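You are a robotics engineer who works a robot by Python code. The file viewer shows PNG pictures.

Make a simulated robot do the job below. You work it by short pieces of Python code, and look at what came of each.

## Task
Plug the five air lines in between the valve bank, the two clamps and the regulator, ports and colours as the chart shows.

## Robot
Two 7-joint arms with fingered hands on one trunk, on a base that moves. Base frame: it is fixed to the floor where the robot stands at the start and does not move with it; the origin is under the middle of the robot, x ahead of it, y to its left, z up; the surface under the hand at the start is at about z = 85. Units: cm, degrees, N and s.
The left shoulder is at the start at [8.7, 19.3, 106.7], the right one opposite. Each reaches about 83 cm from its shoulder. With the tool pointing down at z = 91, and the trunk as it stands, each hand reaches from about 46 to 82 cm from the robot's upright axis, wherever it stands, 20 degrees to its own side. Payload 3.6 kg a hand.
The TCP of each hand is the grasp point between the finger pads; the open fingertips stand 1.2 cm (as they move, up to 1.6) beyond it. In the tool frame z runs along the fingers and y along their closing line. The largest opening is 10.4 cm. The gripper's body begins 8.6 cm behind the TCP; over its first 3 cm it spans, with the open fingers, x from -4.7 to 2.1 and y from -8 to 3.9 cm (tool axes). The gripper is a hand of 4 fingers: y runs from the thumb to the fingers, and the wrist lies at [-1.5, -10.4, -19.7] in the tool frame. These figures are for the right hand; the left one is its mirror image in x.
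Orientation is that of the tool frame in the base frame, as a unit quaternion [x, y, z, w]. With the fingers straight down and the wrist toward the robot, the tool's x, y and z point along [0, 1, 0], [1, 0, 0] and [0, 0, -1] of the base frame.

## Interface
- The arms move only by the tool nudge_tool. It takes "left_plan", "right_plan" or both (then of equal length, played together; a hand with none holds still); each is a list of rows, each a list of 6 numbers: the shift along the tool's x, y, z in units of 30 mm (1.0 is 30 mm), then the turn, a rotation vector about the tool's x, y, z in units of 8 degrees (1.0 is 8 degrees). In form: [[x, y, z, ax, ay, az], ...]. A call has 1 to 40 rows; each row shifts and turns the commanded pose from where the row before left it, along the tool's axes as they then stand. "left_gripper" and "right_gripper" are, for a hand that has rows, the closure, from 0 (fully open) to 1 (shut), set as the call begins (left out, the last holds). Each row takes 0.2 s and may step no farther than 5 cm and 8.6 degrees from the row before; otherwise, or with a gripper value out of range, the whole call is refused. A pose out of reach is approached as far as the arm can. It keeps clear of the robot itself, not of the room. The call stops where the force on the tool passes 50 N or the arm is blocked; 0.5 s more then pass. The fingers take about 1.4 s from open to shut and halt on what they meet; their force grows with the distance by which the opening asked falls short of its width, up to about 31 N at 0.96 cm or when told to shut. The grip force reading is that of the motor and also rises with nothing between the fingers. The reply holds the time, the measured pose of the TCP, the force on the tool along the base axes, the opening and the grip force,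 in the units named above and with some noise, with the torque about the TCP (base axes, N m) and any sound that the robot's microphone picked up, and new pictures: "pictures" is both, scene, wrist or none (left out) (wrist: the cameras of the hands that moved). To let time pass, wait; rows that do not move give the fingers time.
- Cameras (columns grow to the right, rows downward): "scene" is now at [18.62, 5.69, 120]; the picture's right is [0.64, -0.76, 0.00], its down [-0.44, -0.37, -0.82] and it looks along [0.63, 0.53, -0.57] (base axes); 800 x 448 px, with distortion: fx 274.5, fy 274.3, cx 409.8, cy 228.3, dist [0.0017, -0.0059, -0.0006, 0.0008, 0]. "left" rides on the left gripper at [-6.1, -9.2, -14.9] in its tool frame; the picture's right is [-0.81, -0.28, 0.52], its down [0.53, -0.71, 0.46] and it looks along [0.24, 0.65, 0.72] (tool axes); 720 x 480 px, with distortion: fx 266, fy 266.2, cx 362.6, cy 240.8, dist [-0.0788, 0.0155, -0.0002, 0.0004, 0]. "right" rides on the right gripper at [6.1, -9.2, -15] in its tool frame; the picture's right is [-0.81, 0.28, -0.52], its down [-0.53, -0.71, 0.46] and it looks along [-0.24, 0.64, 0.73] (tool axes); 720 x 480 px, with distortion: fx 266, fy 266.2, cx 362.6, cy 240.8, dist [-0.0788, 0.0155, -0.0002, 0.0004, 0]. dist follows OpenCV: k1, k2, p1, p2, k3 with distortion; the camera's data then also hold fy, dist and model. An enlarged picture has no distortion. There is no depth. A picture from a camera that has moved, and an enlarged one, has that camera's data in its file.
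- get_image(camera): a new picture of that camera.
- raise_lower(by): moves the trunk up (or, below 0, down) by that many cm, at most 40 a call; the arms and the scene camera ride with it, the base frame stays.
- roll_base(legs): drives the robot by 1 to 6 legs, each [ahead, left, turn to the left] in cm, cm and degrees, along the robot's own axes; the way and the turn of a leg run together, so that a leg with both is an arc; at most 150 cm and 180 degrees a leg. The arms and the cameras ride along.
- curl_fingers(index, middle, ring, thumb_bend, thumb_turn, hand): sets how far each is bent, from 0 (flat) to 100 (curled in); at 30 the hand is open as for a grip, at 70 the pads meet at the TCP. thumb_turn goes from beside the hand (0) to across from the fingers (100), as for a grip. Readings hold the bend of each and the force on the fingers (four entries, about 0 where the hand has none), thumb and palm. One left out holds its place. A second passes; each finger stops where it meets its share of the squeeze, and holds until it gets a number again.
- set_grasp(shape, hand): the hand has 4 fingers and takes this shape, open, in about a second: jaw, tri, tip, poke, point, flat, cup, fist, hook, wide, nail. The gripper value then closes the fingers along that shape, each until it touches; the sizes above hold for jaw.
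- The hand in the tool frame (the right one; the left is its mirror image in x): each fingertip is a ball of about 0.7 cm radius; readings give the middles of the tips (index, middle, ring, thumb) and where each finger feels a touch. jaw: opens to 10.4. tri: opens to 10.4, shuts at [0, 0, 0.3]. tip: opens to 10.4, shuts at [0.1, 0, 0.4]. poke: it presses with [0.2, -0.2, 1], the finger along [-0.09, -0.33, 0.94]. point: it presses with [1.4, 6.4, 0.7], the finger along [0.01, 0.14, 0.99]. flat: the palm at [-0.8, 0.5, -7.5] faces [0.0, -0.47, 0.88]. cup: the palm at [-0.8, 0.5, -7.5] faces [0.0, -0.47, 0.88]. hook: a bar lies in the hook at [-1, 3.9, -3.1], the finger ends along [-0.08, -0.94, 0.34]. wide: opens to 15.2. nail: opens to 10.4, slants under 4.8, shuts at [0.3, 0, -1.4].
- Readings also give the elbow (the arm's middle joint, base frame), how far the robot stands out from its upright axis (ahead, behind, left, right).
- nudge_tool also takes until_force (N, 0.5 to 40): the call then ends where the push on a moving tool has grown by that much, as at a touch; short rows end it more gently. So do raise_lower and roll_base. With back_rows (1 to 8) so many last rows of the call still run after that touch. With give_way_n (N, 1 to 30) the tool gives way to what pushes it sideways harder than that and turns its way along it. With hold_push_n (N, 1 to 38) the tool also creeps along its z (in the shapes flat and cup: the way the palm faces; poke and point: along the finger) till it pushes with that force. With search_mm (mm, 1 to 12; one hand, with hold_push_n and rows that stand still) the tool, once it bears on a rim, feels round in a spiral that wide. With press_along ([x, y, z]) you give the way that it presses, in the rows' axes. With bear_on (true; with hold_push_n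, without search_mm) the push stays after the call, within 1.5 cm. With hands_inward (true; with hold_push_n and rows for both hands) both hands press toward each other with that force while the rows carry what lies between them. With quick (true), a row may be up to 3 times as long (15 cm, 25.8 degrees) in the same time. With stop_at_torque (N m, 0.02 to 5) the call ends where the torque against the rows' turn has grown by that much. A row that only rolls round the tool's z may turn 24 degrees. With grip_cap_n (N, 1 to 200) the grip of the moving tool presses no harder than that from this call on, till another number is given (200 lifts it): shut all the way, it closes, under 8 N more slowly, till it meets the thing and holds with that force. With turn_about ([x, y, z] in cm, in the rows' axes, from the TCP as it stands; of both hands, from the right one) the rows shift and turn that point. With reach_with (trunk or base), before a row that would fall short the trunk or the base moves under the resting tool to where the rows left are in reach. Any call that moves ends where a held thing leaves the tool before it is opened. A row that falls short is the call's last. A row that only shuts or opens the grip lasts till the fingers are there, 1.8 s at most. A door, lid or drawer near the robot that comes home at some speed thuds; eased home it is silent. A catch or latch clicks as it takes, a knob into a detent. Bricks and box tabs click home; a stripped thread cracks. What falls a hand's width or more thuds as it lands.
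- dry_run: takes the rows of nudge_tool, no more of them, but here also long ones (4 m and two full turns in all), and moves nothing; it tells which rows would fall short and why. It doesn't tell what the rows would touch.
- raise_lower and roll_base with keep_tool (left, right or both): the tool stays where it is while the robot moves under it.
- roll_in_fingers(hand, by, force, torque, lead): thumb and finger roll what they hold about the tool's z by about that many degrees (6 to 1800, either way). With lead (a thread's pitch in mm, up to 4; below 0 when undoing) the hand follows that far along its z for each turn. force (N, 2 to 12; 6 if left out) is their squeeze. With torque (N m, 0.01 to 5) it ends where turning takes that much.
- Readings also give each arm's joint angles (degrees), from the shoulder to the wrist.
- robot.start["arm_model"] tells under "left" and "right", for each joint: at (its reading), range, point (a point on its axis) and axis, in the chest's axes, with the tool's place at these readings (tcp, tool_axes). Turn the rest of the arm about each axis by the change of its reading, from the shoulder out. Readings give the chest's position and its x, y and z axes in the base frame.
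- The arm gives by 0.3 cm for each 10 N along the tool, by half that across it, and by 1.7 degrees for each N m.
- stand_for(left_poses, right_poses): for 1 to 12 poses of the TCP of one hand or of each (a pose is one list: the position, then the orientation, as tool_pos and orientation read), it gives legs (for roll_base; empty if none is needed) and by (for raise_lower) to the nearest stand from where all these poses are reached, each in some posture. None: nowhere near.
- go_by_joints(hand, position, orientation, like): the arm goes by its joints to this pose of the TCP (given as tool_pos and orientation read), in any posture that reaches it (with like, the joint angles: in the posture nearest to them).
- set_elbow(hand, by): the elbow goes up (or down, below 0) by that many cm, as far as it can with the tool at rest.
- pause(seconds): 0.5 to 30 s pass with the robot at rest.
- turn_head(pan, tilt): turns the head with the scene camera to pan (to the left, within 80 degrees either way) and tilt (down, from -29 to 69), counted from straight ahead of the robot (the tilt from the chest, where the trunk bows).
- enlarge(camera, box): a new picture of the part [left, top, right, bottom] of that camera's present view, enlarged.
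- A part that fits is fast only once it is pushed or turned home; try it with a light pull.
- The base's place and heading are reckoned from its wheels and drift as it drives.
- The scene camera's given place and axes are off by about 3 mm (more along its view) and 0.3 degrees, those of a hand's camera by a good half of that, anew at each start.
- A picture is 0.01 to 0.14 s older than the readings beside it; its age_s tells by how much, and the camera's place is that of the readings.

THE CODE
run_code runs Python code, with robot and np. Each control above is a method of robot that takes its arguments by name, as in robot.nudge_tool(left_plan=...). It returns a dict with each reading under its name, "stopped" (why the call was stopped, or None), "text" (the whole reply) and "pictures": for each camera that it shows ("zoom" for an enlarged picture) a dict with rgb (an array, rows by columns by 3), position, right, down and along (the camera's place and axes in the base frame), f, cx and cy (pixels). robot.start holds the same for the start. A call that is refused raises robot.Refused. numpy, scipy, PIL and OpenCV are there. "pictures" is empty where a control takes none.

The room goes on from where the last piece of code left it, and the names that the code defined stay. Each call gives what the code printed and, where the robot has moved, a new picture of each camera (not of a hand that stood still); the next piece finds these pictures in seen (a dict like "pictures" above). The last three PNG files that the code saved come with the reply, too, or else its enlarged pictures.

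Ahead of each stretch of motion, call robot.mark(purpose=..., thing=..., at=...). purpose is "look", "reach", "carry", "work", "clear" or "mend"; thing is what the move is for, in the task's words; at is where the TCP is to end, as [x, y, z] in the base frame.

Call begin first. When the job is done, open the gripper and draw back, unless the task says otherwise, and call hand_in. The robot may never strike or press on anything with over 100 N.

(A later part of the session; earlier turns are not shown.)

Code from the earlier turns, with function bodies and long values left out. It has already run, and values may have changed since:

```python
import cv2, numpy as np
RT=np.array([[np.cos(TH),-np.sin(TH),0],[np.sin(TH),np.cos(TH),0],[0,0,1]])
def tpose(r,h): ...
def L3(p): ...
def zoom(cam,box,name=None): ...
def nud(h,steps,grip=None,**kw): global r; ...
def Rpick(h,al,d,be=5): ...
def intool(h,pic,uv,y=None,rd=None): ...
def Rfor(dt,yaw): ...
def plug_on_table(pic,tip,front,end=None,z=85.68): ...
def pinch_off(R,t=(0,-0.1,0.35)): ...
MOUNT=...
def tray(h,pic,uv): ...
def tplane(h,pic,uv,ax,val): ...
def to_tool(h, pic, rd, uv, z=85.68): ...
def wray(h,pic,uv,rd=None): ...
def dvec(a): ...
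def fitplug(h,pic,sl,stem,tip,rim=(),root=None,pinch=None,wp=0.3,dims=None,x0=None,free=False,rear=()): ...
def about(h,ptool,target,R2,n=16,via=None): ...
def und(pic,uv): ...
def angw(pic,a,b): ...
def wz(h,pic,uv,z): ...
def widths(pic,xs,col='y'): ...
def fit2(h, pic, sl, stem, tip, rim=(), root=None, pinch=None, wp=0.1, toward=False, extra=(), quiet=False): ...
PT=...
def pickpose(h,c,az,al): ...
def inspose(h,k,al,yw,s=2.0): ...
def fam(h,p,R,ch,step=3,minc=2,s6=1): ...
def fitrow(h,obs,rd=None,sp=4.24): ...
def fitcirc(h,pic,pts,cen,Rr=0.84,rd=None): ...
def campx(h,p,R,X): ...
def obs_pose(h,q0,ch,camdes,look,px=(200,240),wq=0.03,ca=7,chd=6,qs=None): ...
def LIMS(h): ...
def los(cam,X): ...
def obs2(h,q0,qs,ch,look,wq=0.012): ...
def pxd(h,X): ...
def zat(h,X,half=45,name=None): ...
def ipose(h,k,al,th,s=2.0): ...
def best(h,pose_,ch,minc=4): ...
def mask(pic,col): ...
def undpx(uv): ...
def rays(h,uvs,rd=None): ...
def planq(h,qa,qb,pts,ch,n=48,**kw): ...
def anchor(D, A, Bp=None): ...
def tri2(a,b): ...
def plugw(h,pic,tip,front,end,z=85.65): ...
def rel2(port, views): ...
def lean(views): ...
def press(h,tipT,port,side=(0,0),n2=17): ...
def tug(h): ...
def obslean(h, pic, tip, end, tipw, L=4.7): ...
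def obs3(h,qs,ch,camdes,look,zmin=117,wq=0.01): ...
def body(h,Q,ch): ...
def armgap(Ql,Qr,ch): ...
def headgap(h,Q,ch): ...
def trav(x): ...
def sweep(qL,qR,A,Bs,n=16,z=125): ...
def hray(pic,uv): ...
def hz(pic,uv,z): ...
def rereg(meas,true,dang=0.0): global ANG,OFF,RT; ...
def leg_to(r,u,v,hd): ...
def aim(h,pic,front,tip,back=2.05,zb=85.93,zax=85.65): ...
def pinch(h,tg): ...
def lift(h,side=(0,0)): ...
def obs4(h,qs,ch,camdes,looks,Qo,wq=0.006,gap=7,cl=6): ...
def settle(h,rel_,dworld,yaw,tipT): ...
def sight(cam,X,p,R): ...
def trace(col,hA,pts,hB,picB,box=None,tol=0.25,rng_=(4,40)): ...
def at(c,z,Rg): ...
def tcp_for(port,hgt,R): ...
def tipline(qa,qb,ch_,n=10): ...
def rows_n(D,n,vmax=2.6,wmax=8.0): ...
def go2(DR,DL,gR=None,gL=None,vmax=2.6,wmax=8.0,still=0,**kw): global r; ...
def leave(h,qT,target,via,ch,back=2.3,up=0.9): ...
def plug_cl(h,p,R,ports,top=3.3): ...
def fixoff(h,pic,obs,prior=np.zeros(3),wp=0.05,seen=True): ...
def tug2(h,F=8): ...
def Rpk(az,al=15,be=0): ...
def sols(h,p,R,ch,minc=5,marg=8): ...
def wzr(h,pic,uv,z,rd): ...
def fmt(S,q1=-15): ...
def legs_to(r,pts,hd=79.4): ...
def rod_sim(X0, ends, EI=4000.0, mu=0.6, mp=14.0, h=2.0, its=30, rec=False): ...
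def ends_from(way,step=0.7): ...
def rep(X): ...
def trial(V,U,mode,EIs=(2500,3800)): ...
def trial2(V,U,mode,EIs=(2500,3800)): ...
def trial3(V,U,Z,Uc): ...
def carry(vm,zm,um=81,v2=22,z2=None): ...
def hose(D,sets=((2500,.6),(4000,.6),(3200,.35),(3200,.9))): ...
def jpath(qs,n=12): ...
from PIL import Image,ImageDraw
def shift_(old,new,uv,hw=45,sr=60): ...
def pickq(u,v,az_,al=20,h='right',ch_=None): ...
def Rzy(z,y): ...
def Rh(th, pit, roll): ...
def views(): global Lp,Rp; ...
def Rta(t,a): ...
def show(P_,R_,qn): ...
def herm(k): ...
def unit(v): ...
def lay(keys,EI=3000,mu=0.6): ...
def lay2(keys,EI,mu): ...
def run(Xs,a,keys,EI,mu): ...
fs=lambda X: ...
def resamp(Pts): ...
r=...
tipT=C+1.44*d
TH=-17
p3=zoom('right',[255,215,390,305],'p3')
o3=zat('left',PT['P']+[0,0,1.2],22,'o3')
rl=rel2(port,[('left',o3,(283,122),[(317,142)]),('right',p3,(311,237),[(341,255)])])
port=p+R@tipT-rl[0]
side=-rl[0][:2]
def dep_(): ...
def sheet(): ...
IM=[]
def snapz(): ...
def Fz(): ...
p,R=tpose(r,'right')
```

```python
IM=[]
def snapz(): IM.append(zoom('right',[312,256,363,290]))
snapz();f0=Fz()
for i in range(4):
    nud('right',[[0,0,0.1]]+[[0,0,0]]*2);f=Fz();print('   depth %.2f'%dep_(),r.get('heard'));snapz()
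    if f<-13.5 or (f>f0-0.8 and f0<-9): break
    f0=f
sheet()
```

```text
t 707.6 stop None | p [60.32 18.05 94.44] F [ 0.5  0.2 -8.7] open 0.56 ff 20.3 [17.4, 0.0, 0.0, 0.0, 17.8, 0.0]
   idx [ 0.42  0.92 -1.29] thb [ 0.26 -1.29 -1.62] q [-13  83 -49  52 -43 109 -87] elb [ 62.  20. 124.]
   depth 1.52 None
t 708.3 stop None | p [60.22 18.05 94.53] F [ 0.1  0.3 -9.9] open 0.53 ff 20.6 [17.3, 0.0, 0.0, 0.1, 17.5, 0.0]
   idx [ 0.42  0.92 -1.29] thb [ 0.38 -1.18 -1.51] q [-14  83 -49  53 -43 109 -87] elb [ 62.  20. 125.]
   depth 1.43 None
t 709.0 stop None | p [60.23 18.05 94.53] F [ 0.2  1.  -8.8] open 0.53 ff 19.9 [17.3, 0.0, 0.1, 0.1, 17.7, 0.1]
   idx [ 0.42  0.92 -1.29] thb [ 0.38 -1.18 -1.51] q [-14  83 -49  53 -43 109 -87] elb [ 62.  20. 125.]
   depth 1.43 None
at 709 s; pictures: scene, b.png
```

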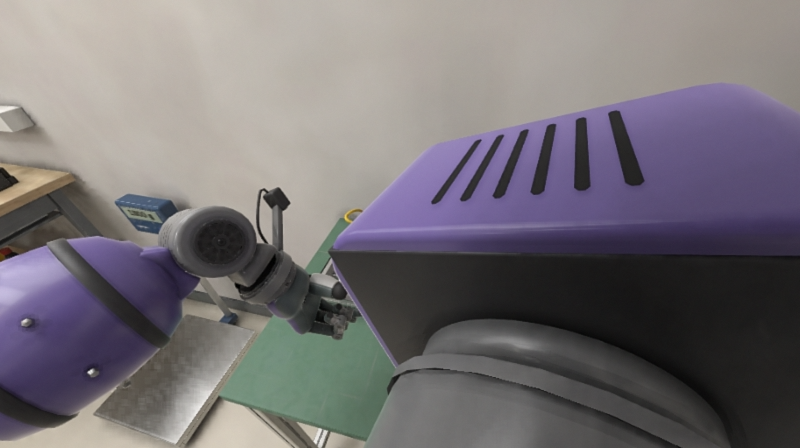

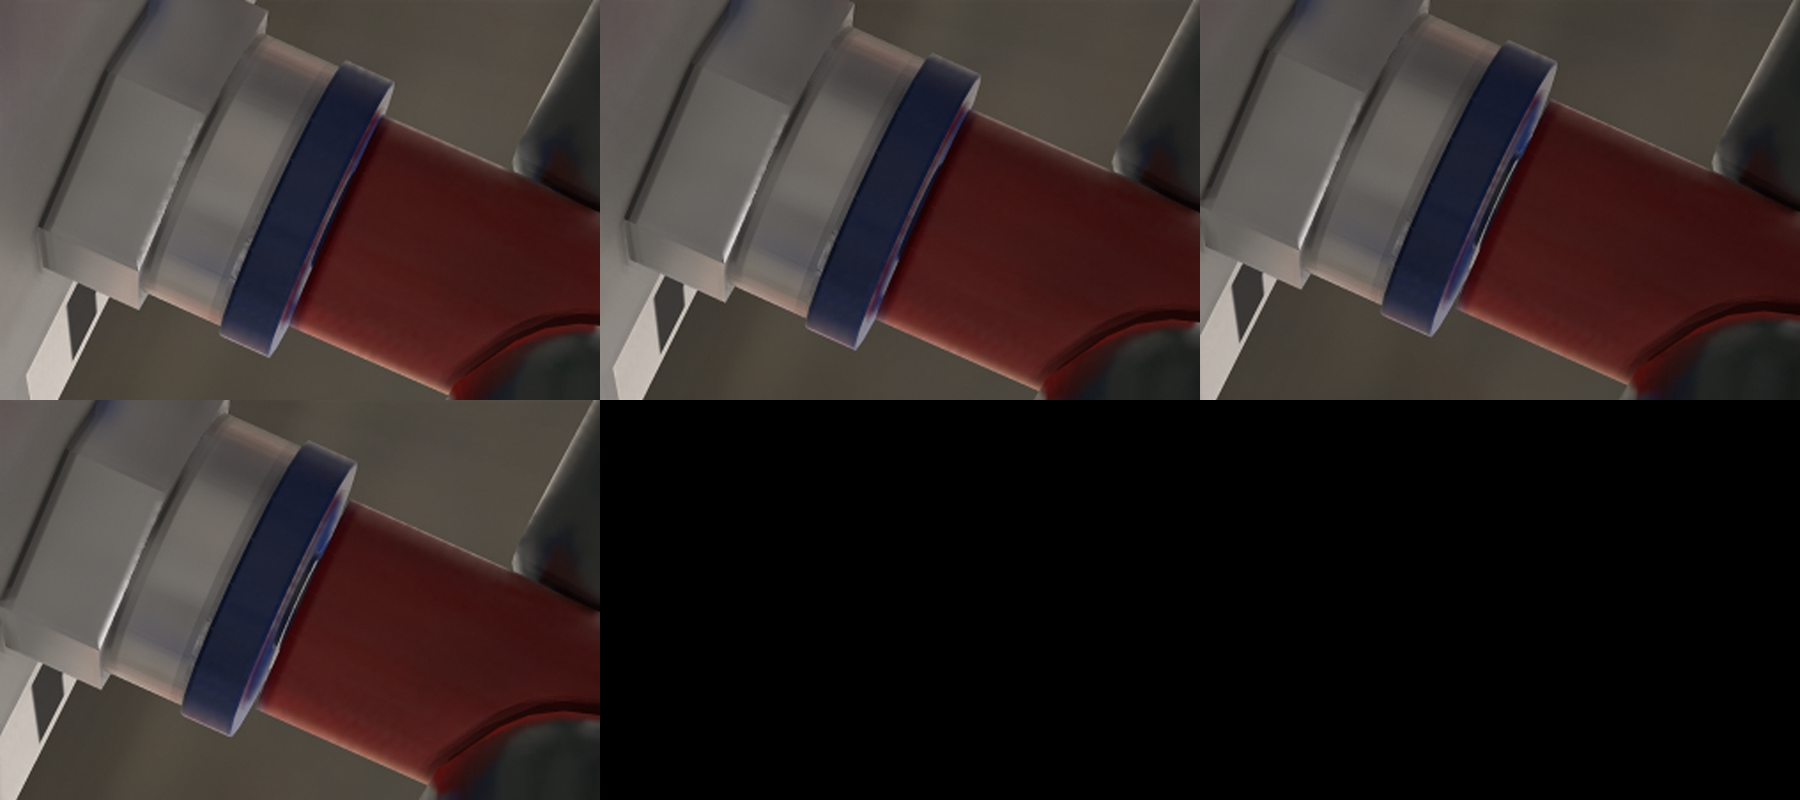

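```python
IM=[]
for i in range(3):
    nud('right',[[0,0,0.13]]+[[0,0,0]]*2);f=Fz();print('   depth %.2f'%dep_(),r.get('heard'));snapz()
    if f<-14 or dep_()<1.2: break
sheet()
```

```text
t 709.7 stop None | p [60.39 17.96 94.71] F [  0.7   0.7 -11.2] open 0.5 ff 19.9 [17.8, 0.0, 0.0, 0.1, 17.8, 0.1]
   idx [ 0.42  0.92 -1.29] thb [ 0.38 -1.18 -1.51] q [-14  84 -49  53 -42 109 -87] elb [ 62.  20. 125.]
   depth 1.25 None
t 710.4 stop None | p [60.34 17.99 94.72] F [  1.6  -0.2 -11.4] open 0.52 ff 19.6 [17.8, 0.0, 0.0, 0.0, 17.9, 0.0]
   idx [ 0.42  0.92 -1.29] thb [ 0.38 -1.18 -1.51] q [-14  84 -49  54 -42 109 -87] elb [ 62.  20. 125.]
   depth 1.24 None
t 711.1 stop None | p [60.27 18.   95.15] F [-0.4 -0.7 -5.5] open 0.52 ff 20.1 [18.1, 0.1, 0.0, 0.1, 17.5, 0.1]
   idx [ 0.42  0.92 -1.29] thb [ 0.38 -1.18 -1.51] q [-14  85 -49  54 -41 108 -87] elb [ 62.  20. 125.]
   depth 0.81 None
at 711 s; pictures: scene, right, b.png
```

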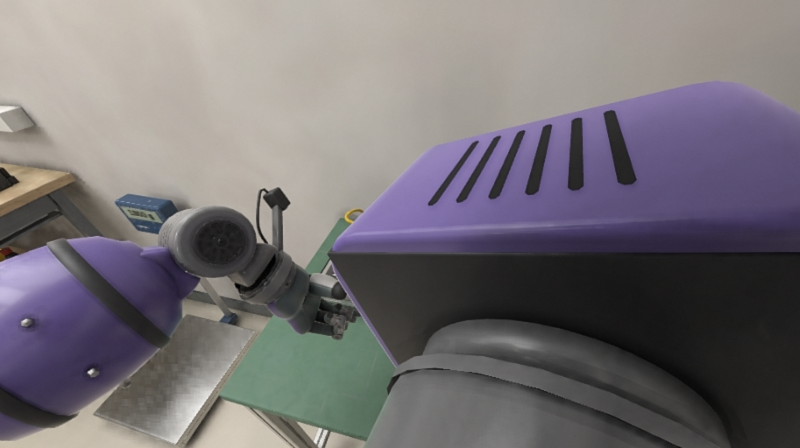

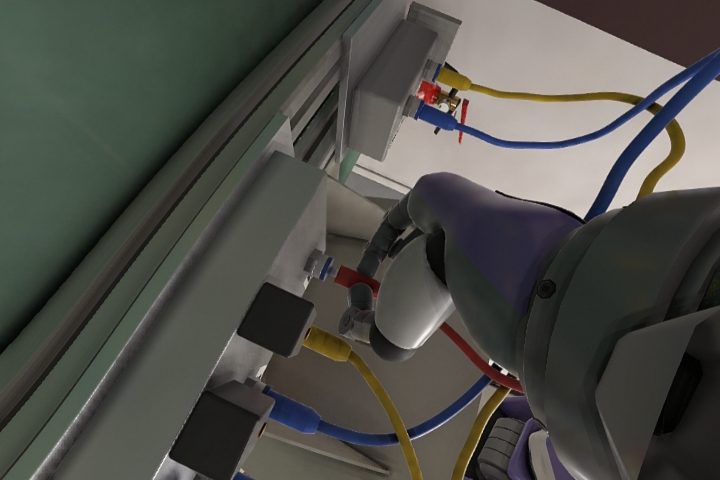

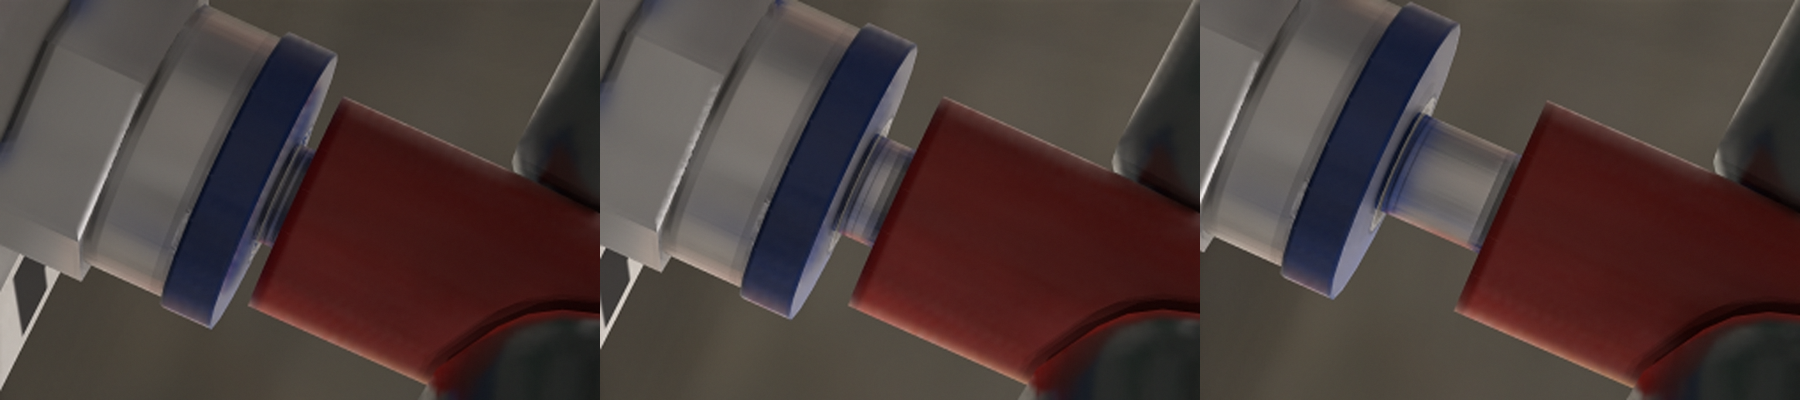

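```python
IM=[];p,R=tpose(r,'right')
robot.mark(purpose='work',thing='press red air line home in port P',at=L3(p+[0,0,-1.1]))
nud('right',[[0,0,-0.14]]*8+[[0,0,0]]);print('   depth %.2f'%dep_(),r.get('heard'));snapz()
got=r.get('heard')
for i in range(8):
    if got or Fz()>17: break
    nud('right',[[0,0,-0.09],[0,0,0]]);print('   depth %.2f'%dep_(),r.get('heard'));snapz();got=r.get('heard')
sheet()
```

```text
t 713.2 stop None | p [60.41 17.8  94.44] F [-0.7 -1.1 11.7] open 0.52 ff 19.4 [21.0, 0.1, 0.1, 0.0, 19.4, 0.1]
   idx [ 0.29  0.9  -1.36] thb [-0.1  -1.2  -1.57] q [-13  83 -49  52 -44 110 -87] elb [ 62.  20. 124.]
   depth 1.51 None
t 713.7 stop None | p [60.43 17.84 94.41] F [-0.5 -0.8 11.7] open 0.51 ff 19.6 [20.9, 0.0, 0.0, 0.0, 18.8, 0.1]
   idx [ 0.29  0.9  -1.36] thb [-0.1  -1.2  -1.57] q [-13  82 -49  51 -44 110 -87] elb [ 62.  20. 125.]
   depth 1.54 None
t 714.3 stop None | p [60.29 18.03 94.16] F [-0.3 -1.1  9.3] open 0.51 ff 20.4 [21.0, 0.1, 0.0, 0.1, 18.5, 0.0]
   idx [ 0.29  0.9  -1.36] thb [-0.1  -1.2  -1.57] q [-12  82 -49  51 -45 110 -87] elb [ 62.  20. 124.]
   depth 1.79 None
t 714.8 stop None | p [60.44 17.91 94.06] F [ 1.2 -1.8 11.3] open 0.51 ff 19.8 [20.7, 0.1, 0.0, 0.1, 18.8, 0.0]
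   idx [ 0.29  0.9  -1.36] thb [-0.1  -1.2  -1.57] q [-12  82 -48  51 -45 110 -87] elb [ 62.  20. 124.]
   depth 1.89 None
t 715.3 stop None | p [60.49 17.88 93.92] F [ 0.5 -0.8 10.8] open 0.51 ff 20.0 [20.5, 0.0, 0.0, 0.0, 19.1, 0.0]
   idx [ 0.29  0.9  -1.36] thb [-0.1  -1.2  -1.57] q [-12  82 -48  50 -45 110 -87] elb [ 62.  20. 124.]
   depth 2.03 None
t 715.8 stop None | p [60.51 17.89 93.91] F [ 0.5 -0.9 13. ] open 0.52 ff 20.7 [20.5, 0.0, 0.1, 0.0, 18.9, 0.1]
   idx [ 0.29  0.9  -1.36] thb [-0.1  -1.2  -1.57] q [-12  81 -48  50 -45 110 -87] elb [ 62.  20. 123.]
   depth 2.04 None
t 716.5 stop None | p [60.51 17.9  93.89] F [-1.5 -0.4 16. ] open 0.52 ff 19.9 [20.1, 0.0, 0.1, 0.1, 19.3, 0.0]
   idx [ 0.29  0.9  -1.36] thb [-0.05 -1.26 -1.6 ] q [-12  81 -48  50 -46 110 -87] elb [ 61.  20. 123.]
   depth 2.06 None
t 716.9 stop None | p [60.37 17.92 93.92] F [ 0.3 -0.3 18. ] open 0.55 ff 19.8 [20.6, 0.0, 0.1, 0.0, 19.5, 0.0]
   idx [ 0.29  0.9  -1.36] thb [-0.05 -1.26 -1.6 ] q [-11  81 -48  50 -46 110 -87] elb [ 61.  20. 123.]
   depth 2.03 None
at 717 s; pictures: scene, right, b.png
```

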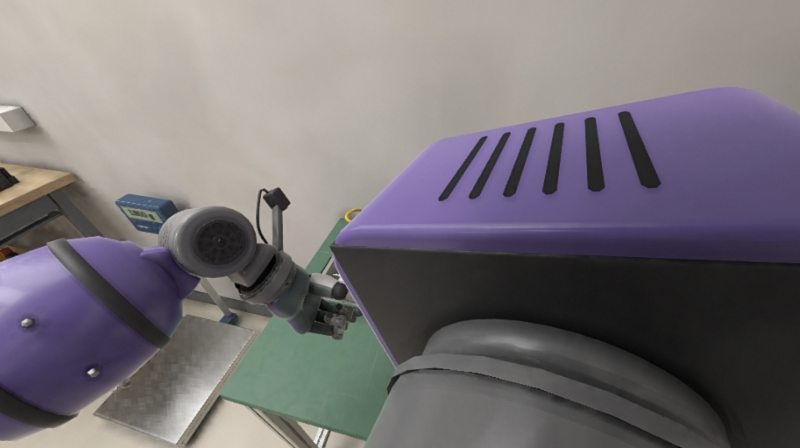

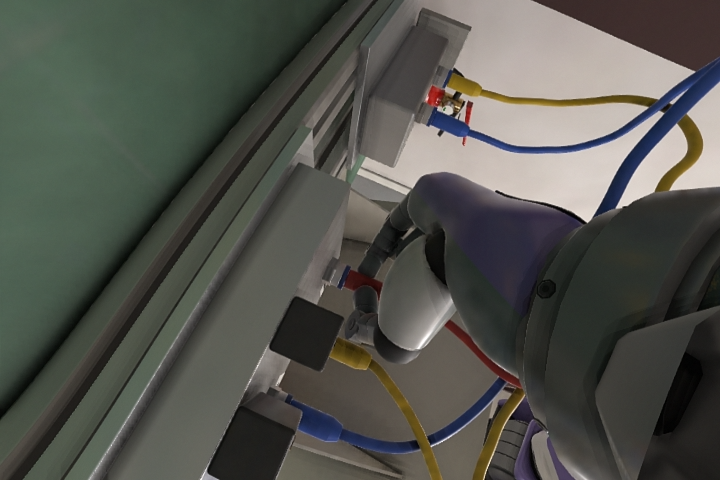

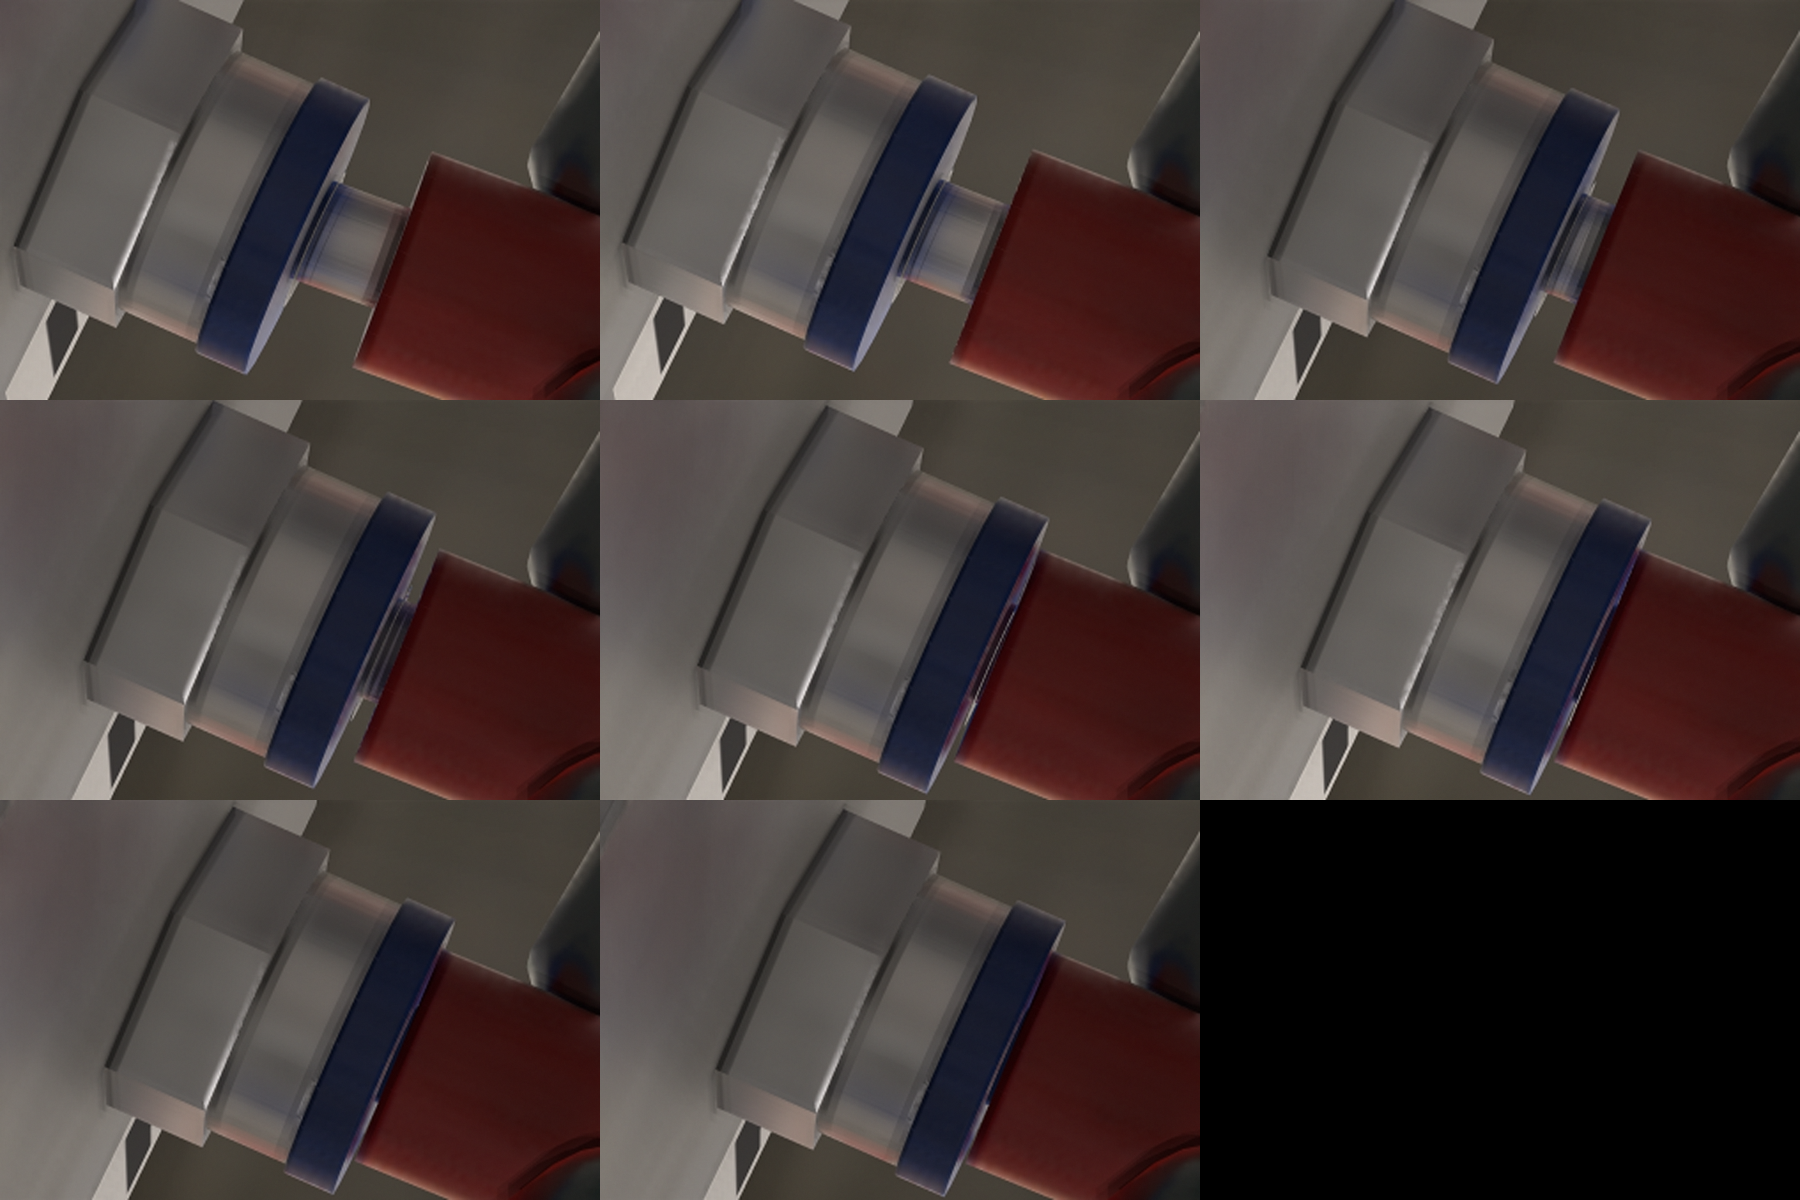

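```python
IM=[];p,R=tpose(r,'right')
def snapz(): IM.append(zoom('right',[297,248,357,288]))
robot.mark(purpose='work',thing='draw red plug back to re-arm port P',at=L3(p+[0,0,1.45]))
nud('right',[[0,0,0.25]]*5+[[0,0,0.15]]*4+[[0,0,0]]);print('   depth %.2f'%dep_(),r.get('heard'),r.get('right_touch'));snapz()
for i in range(4):
    p,R=tpose(r,'right')
    if p[2]>95.27 or r.get('heard'): break
    nud('right',[[0,0,0.12],[0,0,0]]);print('   depth %.2f'%dep_(),r.get('heard'));snapz()
sheet()
```

```text
t 719.3 stop None | p [60.34 18.04 95.23] F [-0.7 -0.3 -4.8] open 0.43 ff 19.8 [20.1, 0.0, 0.1, 0.1, 18.0, 0.0]
   idx [ 0.36  0.88 -1.22] thb [ 0.47 -1.21 -1.48] q [-14  85 -49  54 -41 108 -87] elb [ 62.  20. 125.]
   depth 0.73 None [[0.44, 0.38, -1.0], None, None, [0.54, -0.85, -1.05]]
t 719.8 stop None | p [60.33 18.02 95.26] F [ 0.9 -0.1 -4.2] open 0.43 ff 19.6 [19.7, 0.0, 0.0, 0.1, 18.3, 0.1]
   idx [ 0.36  0.88 -1.22] thb [ 0.47 -1.21 -1.48] q [-15  85 -49  55 -41 108 -87] elb [ 62.  20. 125.]
   depth 0.70 None
t 720.3 stop None | p [60.22 17.98 95.37] F [-0.   0.3 -4.1] open 0.43 ff 20.2 [20.9, 0.1, 0.0, 0.0, 18.7, 0.0]
   idx [ 0.36  0.88 -1.22] thb [ 0.39 -1.23 -1.47] q [-15  86 -49  55 -41 108 -88] elb [ 63.  21. 126.]
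   depth 0.59 None
at 720 s; pictures: scene, right, b.png
```

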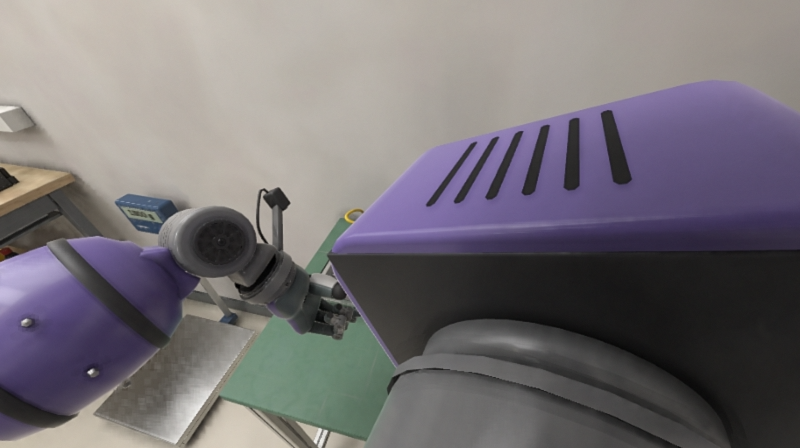

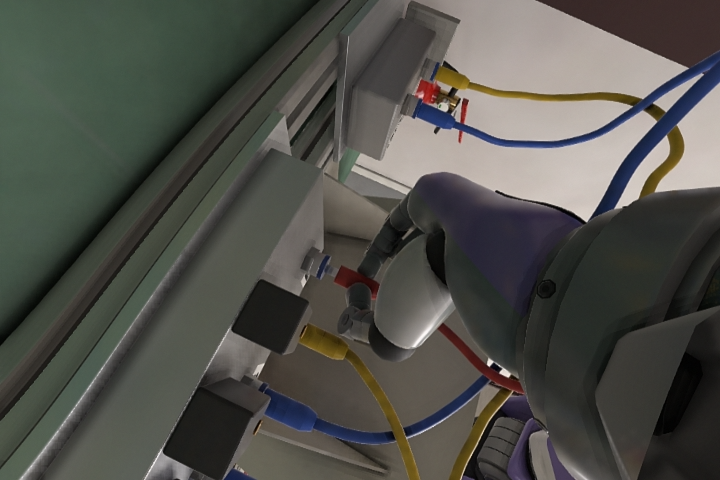

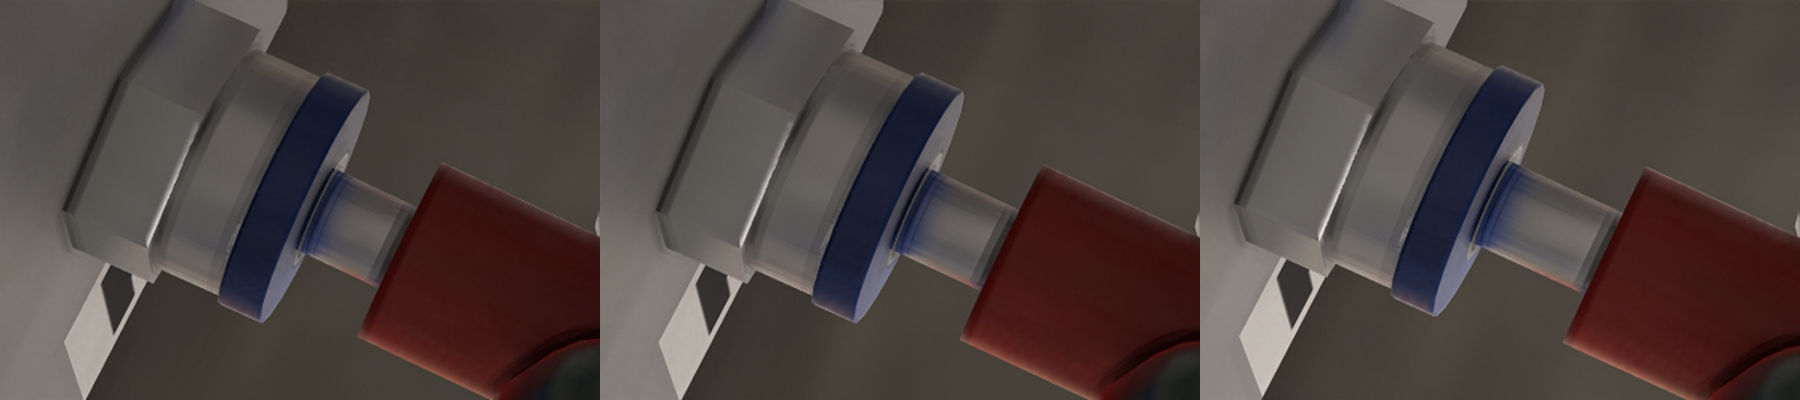

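```python
IM=[]
nud('right',[[0,0,0.14],[0,0,0]]);print('   depth %.2f'%dep_(),r.get('heard'));snapz()
def snapz(): IM.append(zoom('right',[312,250,363,284]))
if not r.get('heard'):
    p,R=tpose(r,'right')
    robot.mark(purpose='work',thing='press red air line home in port P',at=L3(p+[0,0,-1.5]))
    nud('right',[[0,0,-0.17]]*9+[[0,0,0]]);print('   depth %.2f'%dep_(),r.get('heard'));snapz()
    got=r.get('heard')
    for i in range(10):
        if got or Fz()>17: break
        nud('right',[[0,0,-0.08],[0,0,0]]);print('   depth %.2f'%dep_(),r.get('heard'));snapz();got=r.get('heard')
sheet()
```

```text
t 720.8 stop None | p [60.34 17.93 95.6 ] F [-0.3 -1.8 -0.2] open 0.43 ff 19.7 [22.1, 0.0, 0.0, 0.1, 18.8, 0.0]
   idx [ 0.42  0.88 -1.3 ] thb [ 0.39 -1.23 -1.47] q [-15  86 -50  55 -40 108 -88] elb [ 62.  20. 126.]
   depth 0.36 pop
at 721 s; pictures: scene, b.png
```

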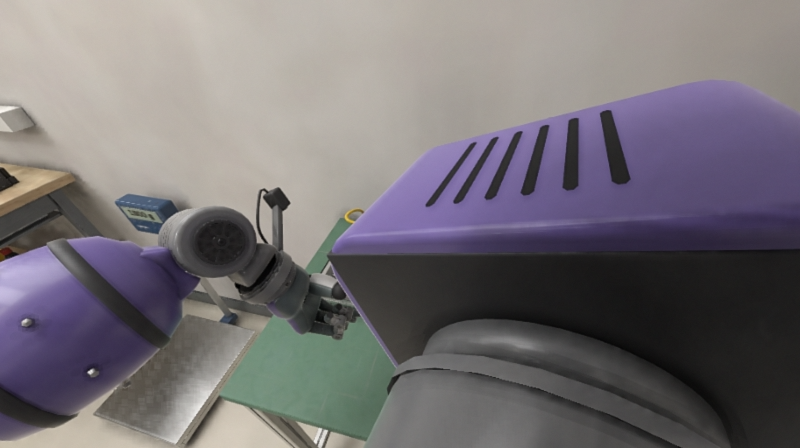

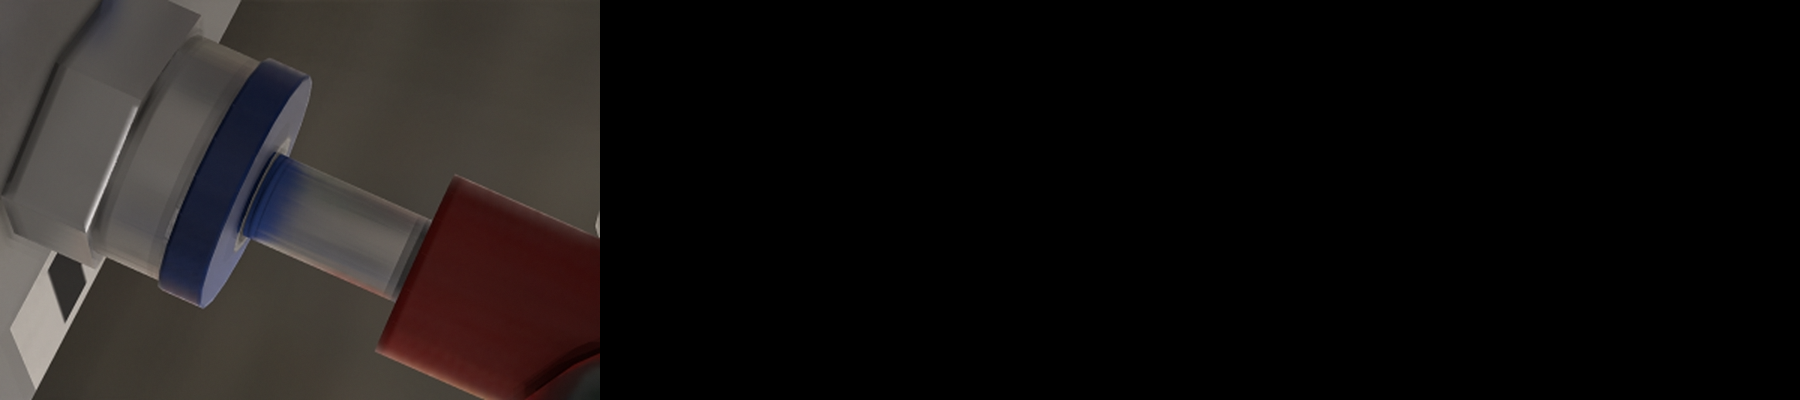

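```python
IM=[];p,R=tpose(r,'right')
robot.mark(purpose='work',thing='press red air line home in port P',at=L3(p+[0,0,-1.7]))
nud('right',[[0,-0.03,-0.12]]+[[0,0,-0.15]]*10+[[0,0,0]],until_force=19);print('   depth %.2f'%dep_(),r.get('heard'));snapz()
got=r.get('heard')
for i in range(11):
    if got or Fz()>17 or r['stopped']: break
    nud('right',[[0,0,-0.08],[0,0,0]]);print('   depth %.2f'%dep_(),r.get('heard'));snapz();got=r.get('heard')
sheet()
```

```text
t 723.9 stop None | p [60.51 17.95 94.51] F [ 1.4 -2.7 11.5] open 0.49 ff 19.7 [21.2, 0.0, 0.1, 0.0, 19.7, 0.0]
   idx [ 0.43  0.76 -1.41] thb [-0.2  -1.22 -1.5 ] q [-13  82 -49  51 -44 110 -87] elb [ 62.  20. 124.]
   depth 1.44 None
t 724.4 stop None | p [60.38 17.76 94.35] F [ 0.9 -0.9 14.2] open 0.5 ff 20.1 [21.4, 0.0, 0.0, 0.0, 19.9, 0.0]
   idx [ 0.43  0.76 -1.41] thb [-0.2  -1.22 -1.5 ] q [-13  82 -49  51 -44 110 -87] elb [ 62.  20. 124.]
   depth 1.60 None
t 725.3 stop None | p [60.58 17.93 94.28] F [ 1.4 -1.5 11. ] open 0.48 ff 19.4 [19.3, 0.0, 0.0, 0.0, 18.9, 0.0]
   idx [ 0.44  0.82 -1.3 ] thb [-0.1  -1.34 -1.46] q [-12  82 -48  51 -45 110 -87] elb [ 62.  20. 124.]
   depth 1.67 None
t 725.7 stop None | p [60.55 17.96 94.25] F [ 3.5 -2.2 13.8] open 0.48 ff 20.5 [19.1, 0.0, 0.0, 0.0, 19.0, 0.1]
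   idx [ 0.36  0.76 -1.39] thb [-0.1  -1.34 -1.46] q [-12  82 -48  51 -45 110 -87] elb [ 62.  20. 124.]
   depth 1.70 None
t 726.2 stop None | p [60.57 17.96 94.23] F [ 2.  -1.9 13.2] open 0.48 ff 20.1 [19.7, 0.0, 0.0, 0.0, 18.4, 0.0]
   idx [ 0.39  0.83 -1.32] thb [-0.1  -1.34 -1.46] q [-12  82 -48  50 -45 110 -87] elb [ 62.  20. 124.]
   depth 1.72 None
t 726.7 stop None | p [60.43 17.89 93.95] F [ 3.2 -2.  15.5] open 0.49 ff 20.3 [19.3, 0.0, 0.0, 0.0, 19.1, 0.1]
   idx [ 0.4   0.7  -1.33] thb [-0.1  -1.34 -1.46] q [-12  82 -48  50 -45 110 -87] elb [ 62.  20. 124.]
   depth 2.00 None
t 727.2 stop None | p [60.34 17.81 93.77] F [ 1.5 -1.6 10.5] open 0.5 ff 19.9 [20.0, 0.1, 0.0, 0.1, 19.0, 0.0]
   idx [ 0.4   0.7  -1.33] thb [-0.03 -1.3  -1.52] q [-12  81 -48  50 -45 110 -87] elb [ 62.  20. 123.]
   depth 2.18 None
t 727.8 stop None | p [60.52 17.91 93.67] F [ 0.5 -4.3 10. ] open 0.5 ff 20.1 [20.8, 0.0, 0.0, 0.0, 18.6, 0.0]
   idx [ 0.4   0.7  -1.33] thb [-0.03 -1.3  -1.52] q [-11  81 -48  49 -46 110 -87] elb [ 61.  20. 123.]
   depth 2.28 snap
at 728 s; pictures: scene, right, b.png
```

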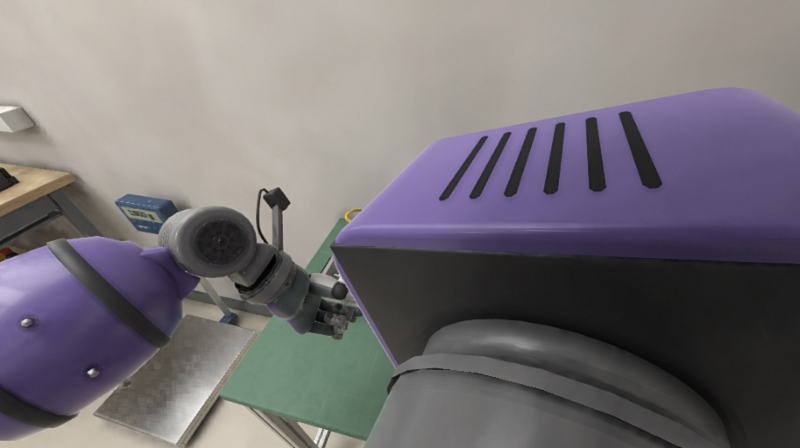

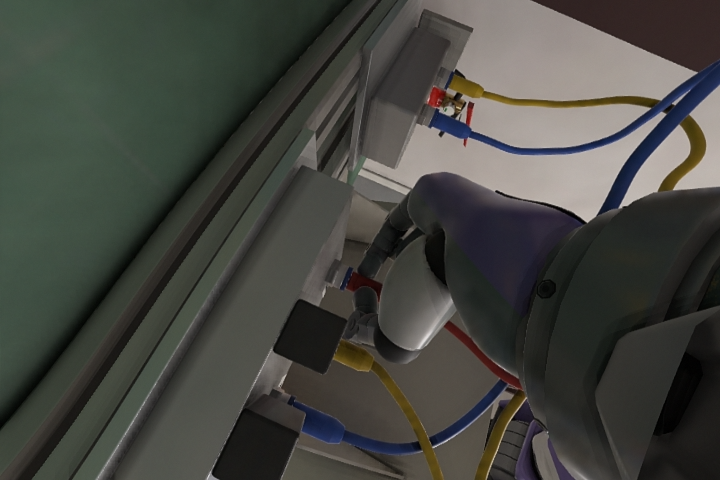

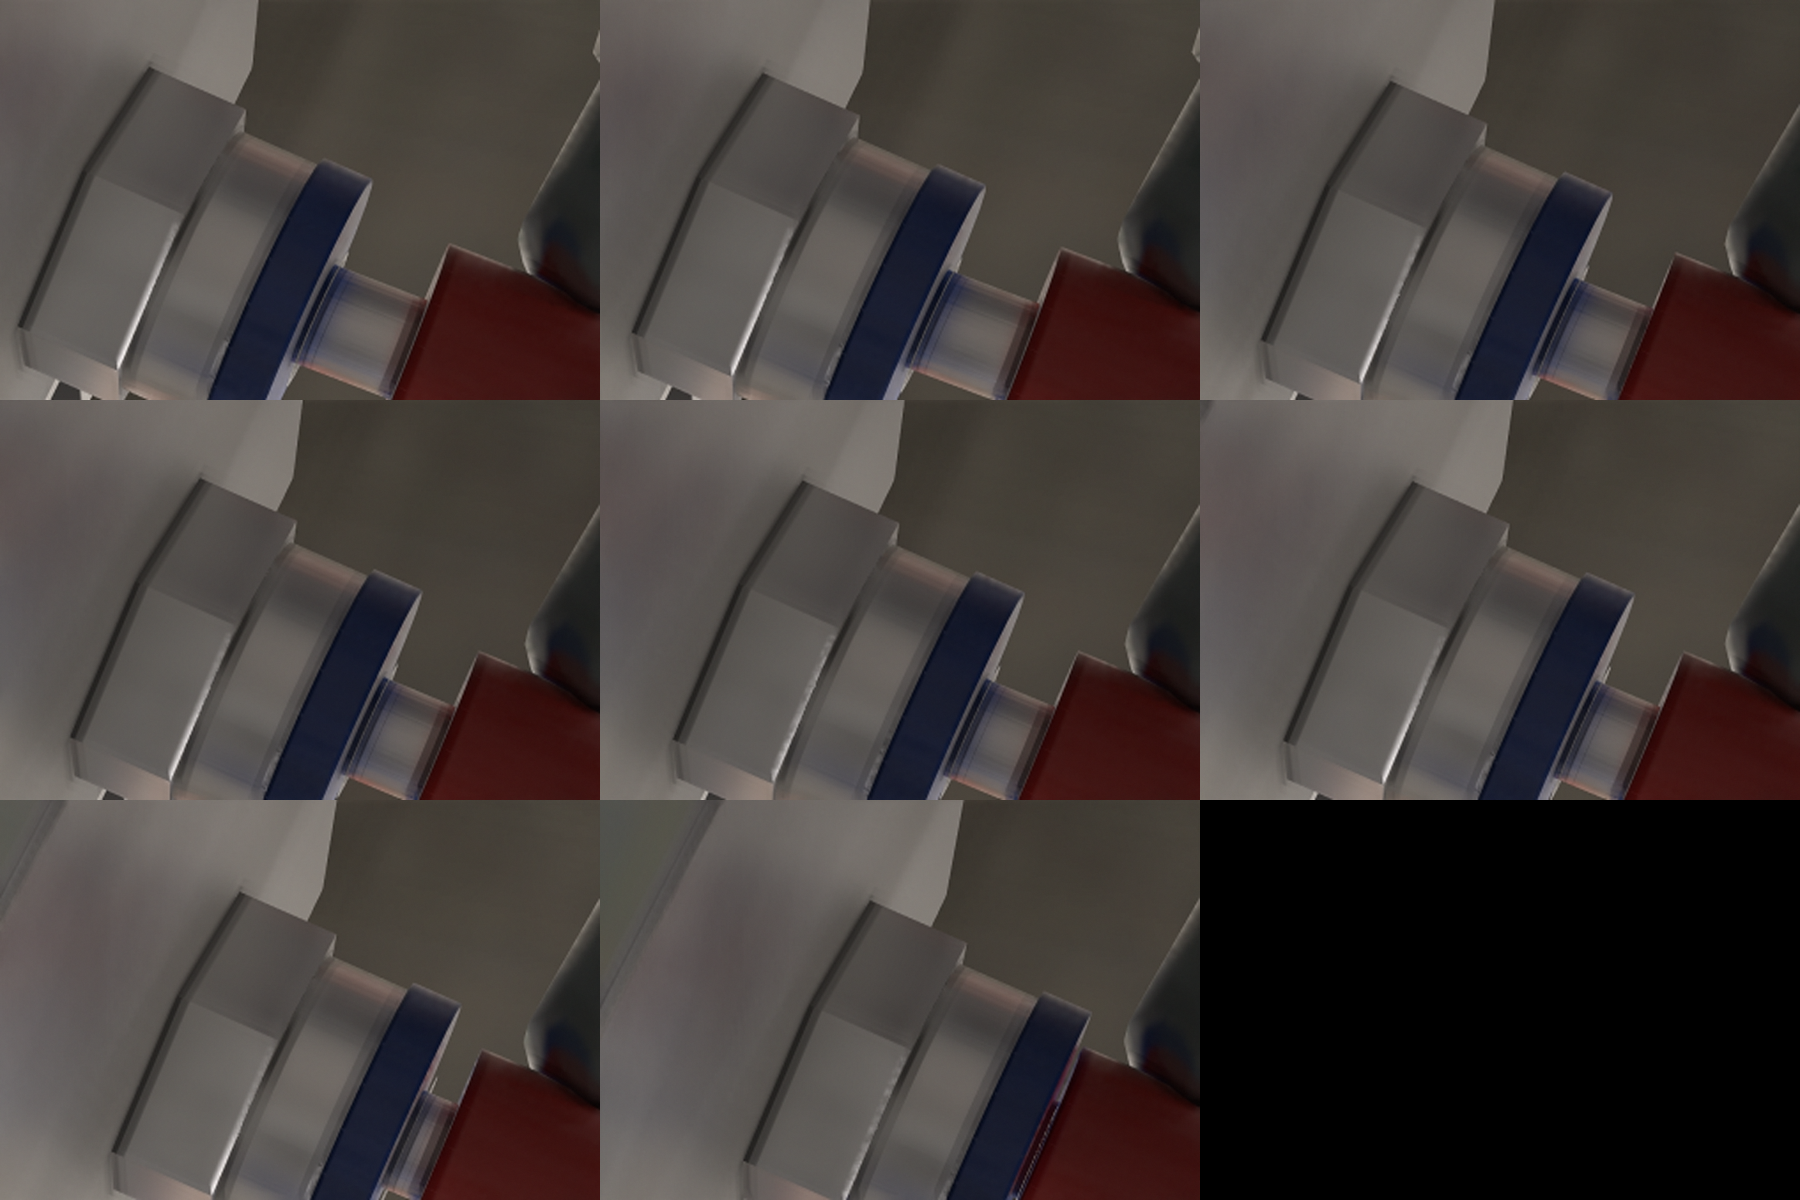

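```python
IM=[]
def snapz(): IM.append(zoom('right',[312,256,363,290]))
nud('right',[[0,-0.05,-0.11],[0,-0.05,-0.11],[0,0,0]]);snapz();print(r.get('right_touch'))
p,R=tpose(r,'right');f=Fz()
robot.mark(purpose='work',thing='light pull on red air line at port P',at=L3(p+[0,0,0.4]))
up=(f+5.0)/25
nud('right',[[0,0,up/4]]*4+[[0,0,0]]*2);print(r.get('heard'));snapz()
if Fz()>-4.5:
    nud('right',[[0,0,(6+Fz())/25/2]]*2+[[0,0,0]]*2);snapz()
sheet()
```

```text
t 728.6 stop None | p [60.52 17.89 93.63] F [ 0.6 -0.6 12.5] open 0.49 ff 20.3 [18.5, 0.0, 0.1, 0.1, 18.4, 0.0]
   idx [ 0.4   0.7  -1.33] thb [ 0.11 -1.27 -1.53] q [-11  80 -48  49 -46 110 -87] elb [ 62.  20. 123.]
[[0.46, 0.38, -0.96], None, None, [-0.05, -0.8, -1.11]]
t 729.9 stop None | p [60.44 17.85 93.88] F [ 1.2 -1.3 -3. ] open 0.48 ff 19.7 [18.9, 0.0, 0.0, 0.0, 18.6, 0.1]
   idx [ 0.4   0.7  -1.33] thb [ 0.42 -1.29 -1.5 ] q [-12  82 -48  51 -45 109 -87] elb [ 62.  20. 124.]
None
t 730.8 stop None | p [60.41 17.98 93.85] F [ 2.3  1.1 -5.6] open 0.48 ff 19.9 [18.5, 0.1, 0.1, 0.1, 18.8, 0.0]
   idx [ 0.4   0.7  -1.33] thb [ 0.42 -1.29 -1.5 ] q [-12  82 -48  51 -44 109 -87] elb [ 62.  20. 124.]
at 731 s; pictures: scene, b.png
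```

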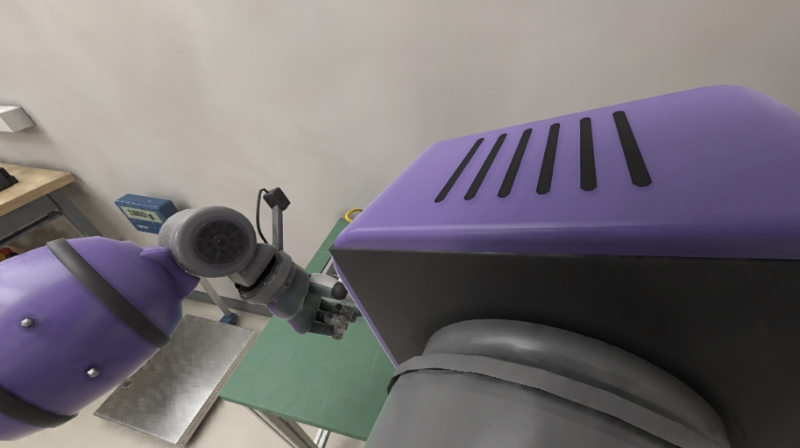

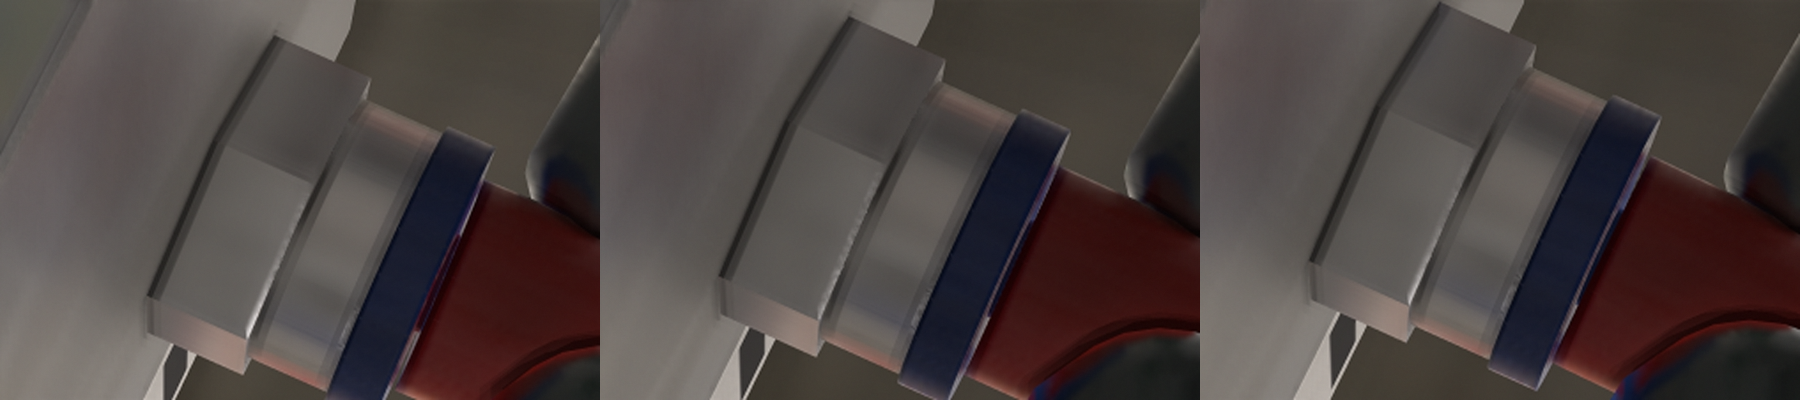

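```python
p,R=tpose(r,'right');b_=-R[:,2]
robot.mark(purpose='clear',thing='red air line at port P',at=L3(p+3.0*b_))
nud('right',[[0,0,-0.1],[0,0,-0.1],[0,0,0]],grip=0.84)
nud('right',[b_*0.4,b_*0.8,b_*0.8,b_*0.6,b_*0.3,[0,0,0]])
def gaps(keys,h='right'):
    global IM
    IM=[];p,R=tpose(r,h);o=p+R@MOUNT[h][0]
    for k in keys:
        X=PT[k]+[0,0.4*(h=='right'),0.1];c_=pxd(h,X);hw=np.clip(2.0*266/np.linalg.norm(X-o),15,45);print(k,c_,'%.0f'%hw)
        l=np.clip(c_[0]-hw,0,720-2*hw);t=np.clip(c_[1]-hw*2/3,0,480-4*hw/3);IM.append(zoom(h,[l,t,l+2*hw,t+4*hw/3],'g'+k))
    sh=Image.new('RGB',(2160,480*((len(IM)+2)//3)))
    for i,im in enumerate(IM): sh.paste(Image.fromarray(np.array(im['rgb']).astype('uint8')).resize((720,480)),((i%3)*720,(i//3)*480))
    sh.save('b.png')
gaps(['P','4','3','RO','RS'])
```

```text
t 733.3 stop None | p [60.32 17.92 93.85] F [-0.  -0.6 -0.1] open 1.66 ff 0.1 [0.0, 0.0, 0.1, 0.0, 0.3, 0.0]
   idx [ 0.34  1.61 -1.36] thb [ 0.26 -1.73 -1.51] q [-12  82 -48  51 -45 109 -87] elb [ 62.  20. 124.]
t 735.0 stop None | p [63.01 17.08 94.86] F [ 0.5 -0.1 -0.6] open 1.65 ff 0.0 [0.0, 0.1, 0.0, 0.0, 0.0, 0.0]
   idx [ 0.34  1.61 -1.36] thb [ 0.26 -1.73 -1.51] q [  4  79 -66  39 -45 115 -94] elb [ 62.  21. 122.]
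P [326.18 293.05] 27
4 [298.98 348.58] 27
3 [267.78 412.4 ] 26
RO [416.67 142.46] 20
RS [433.32 105.8 ] 17
at 735 s; pictures: scene, right
```

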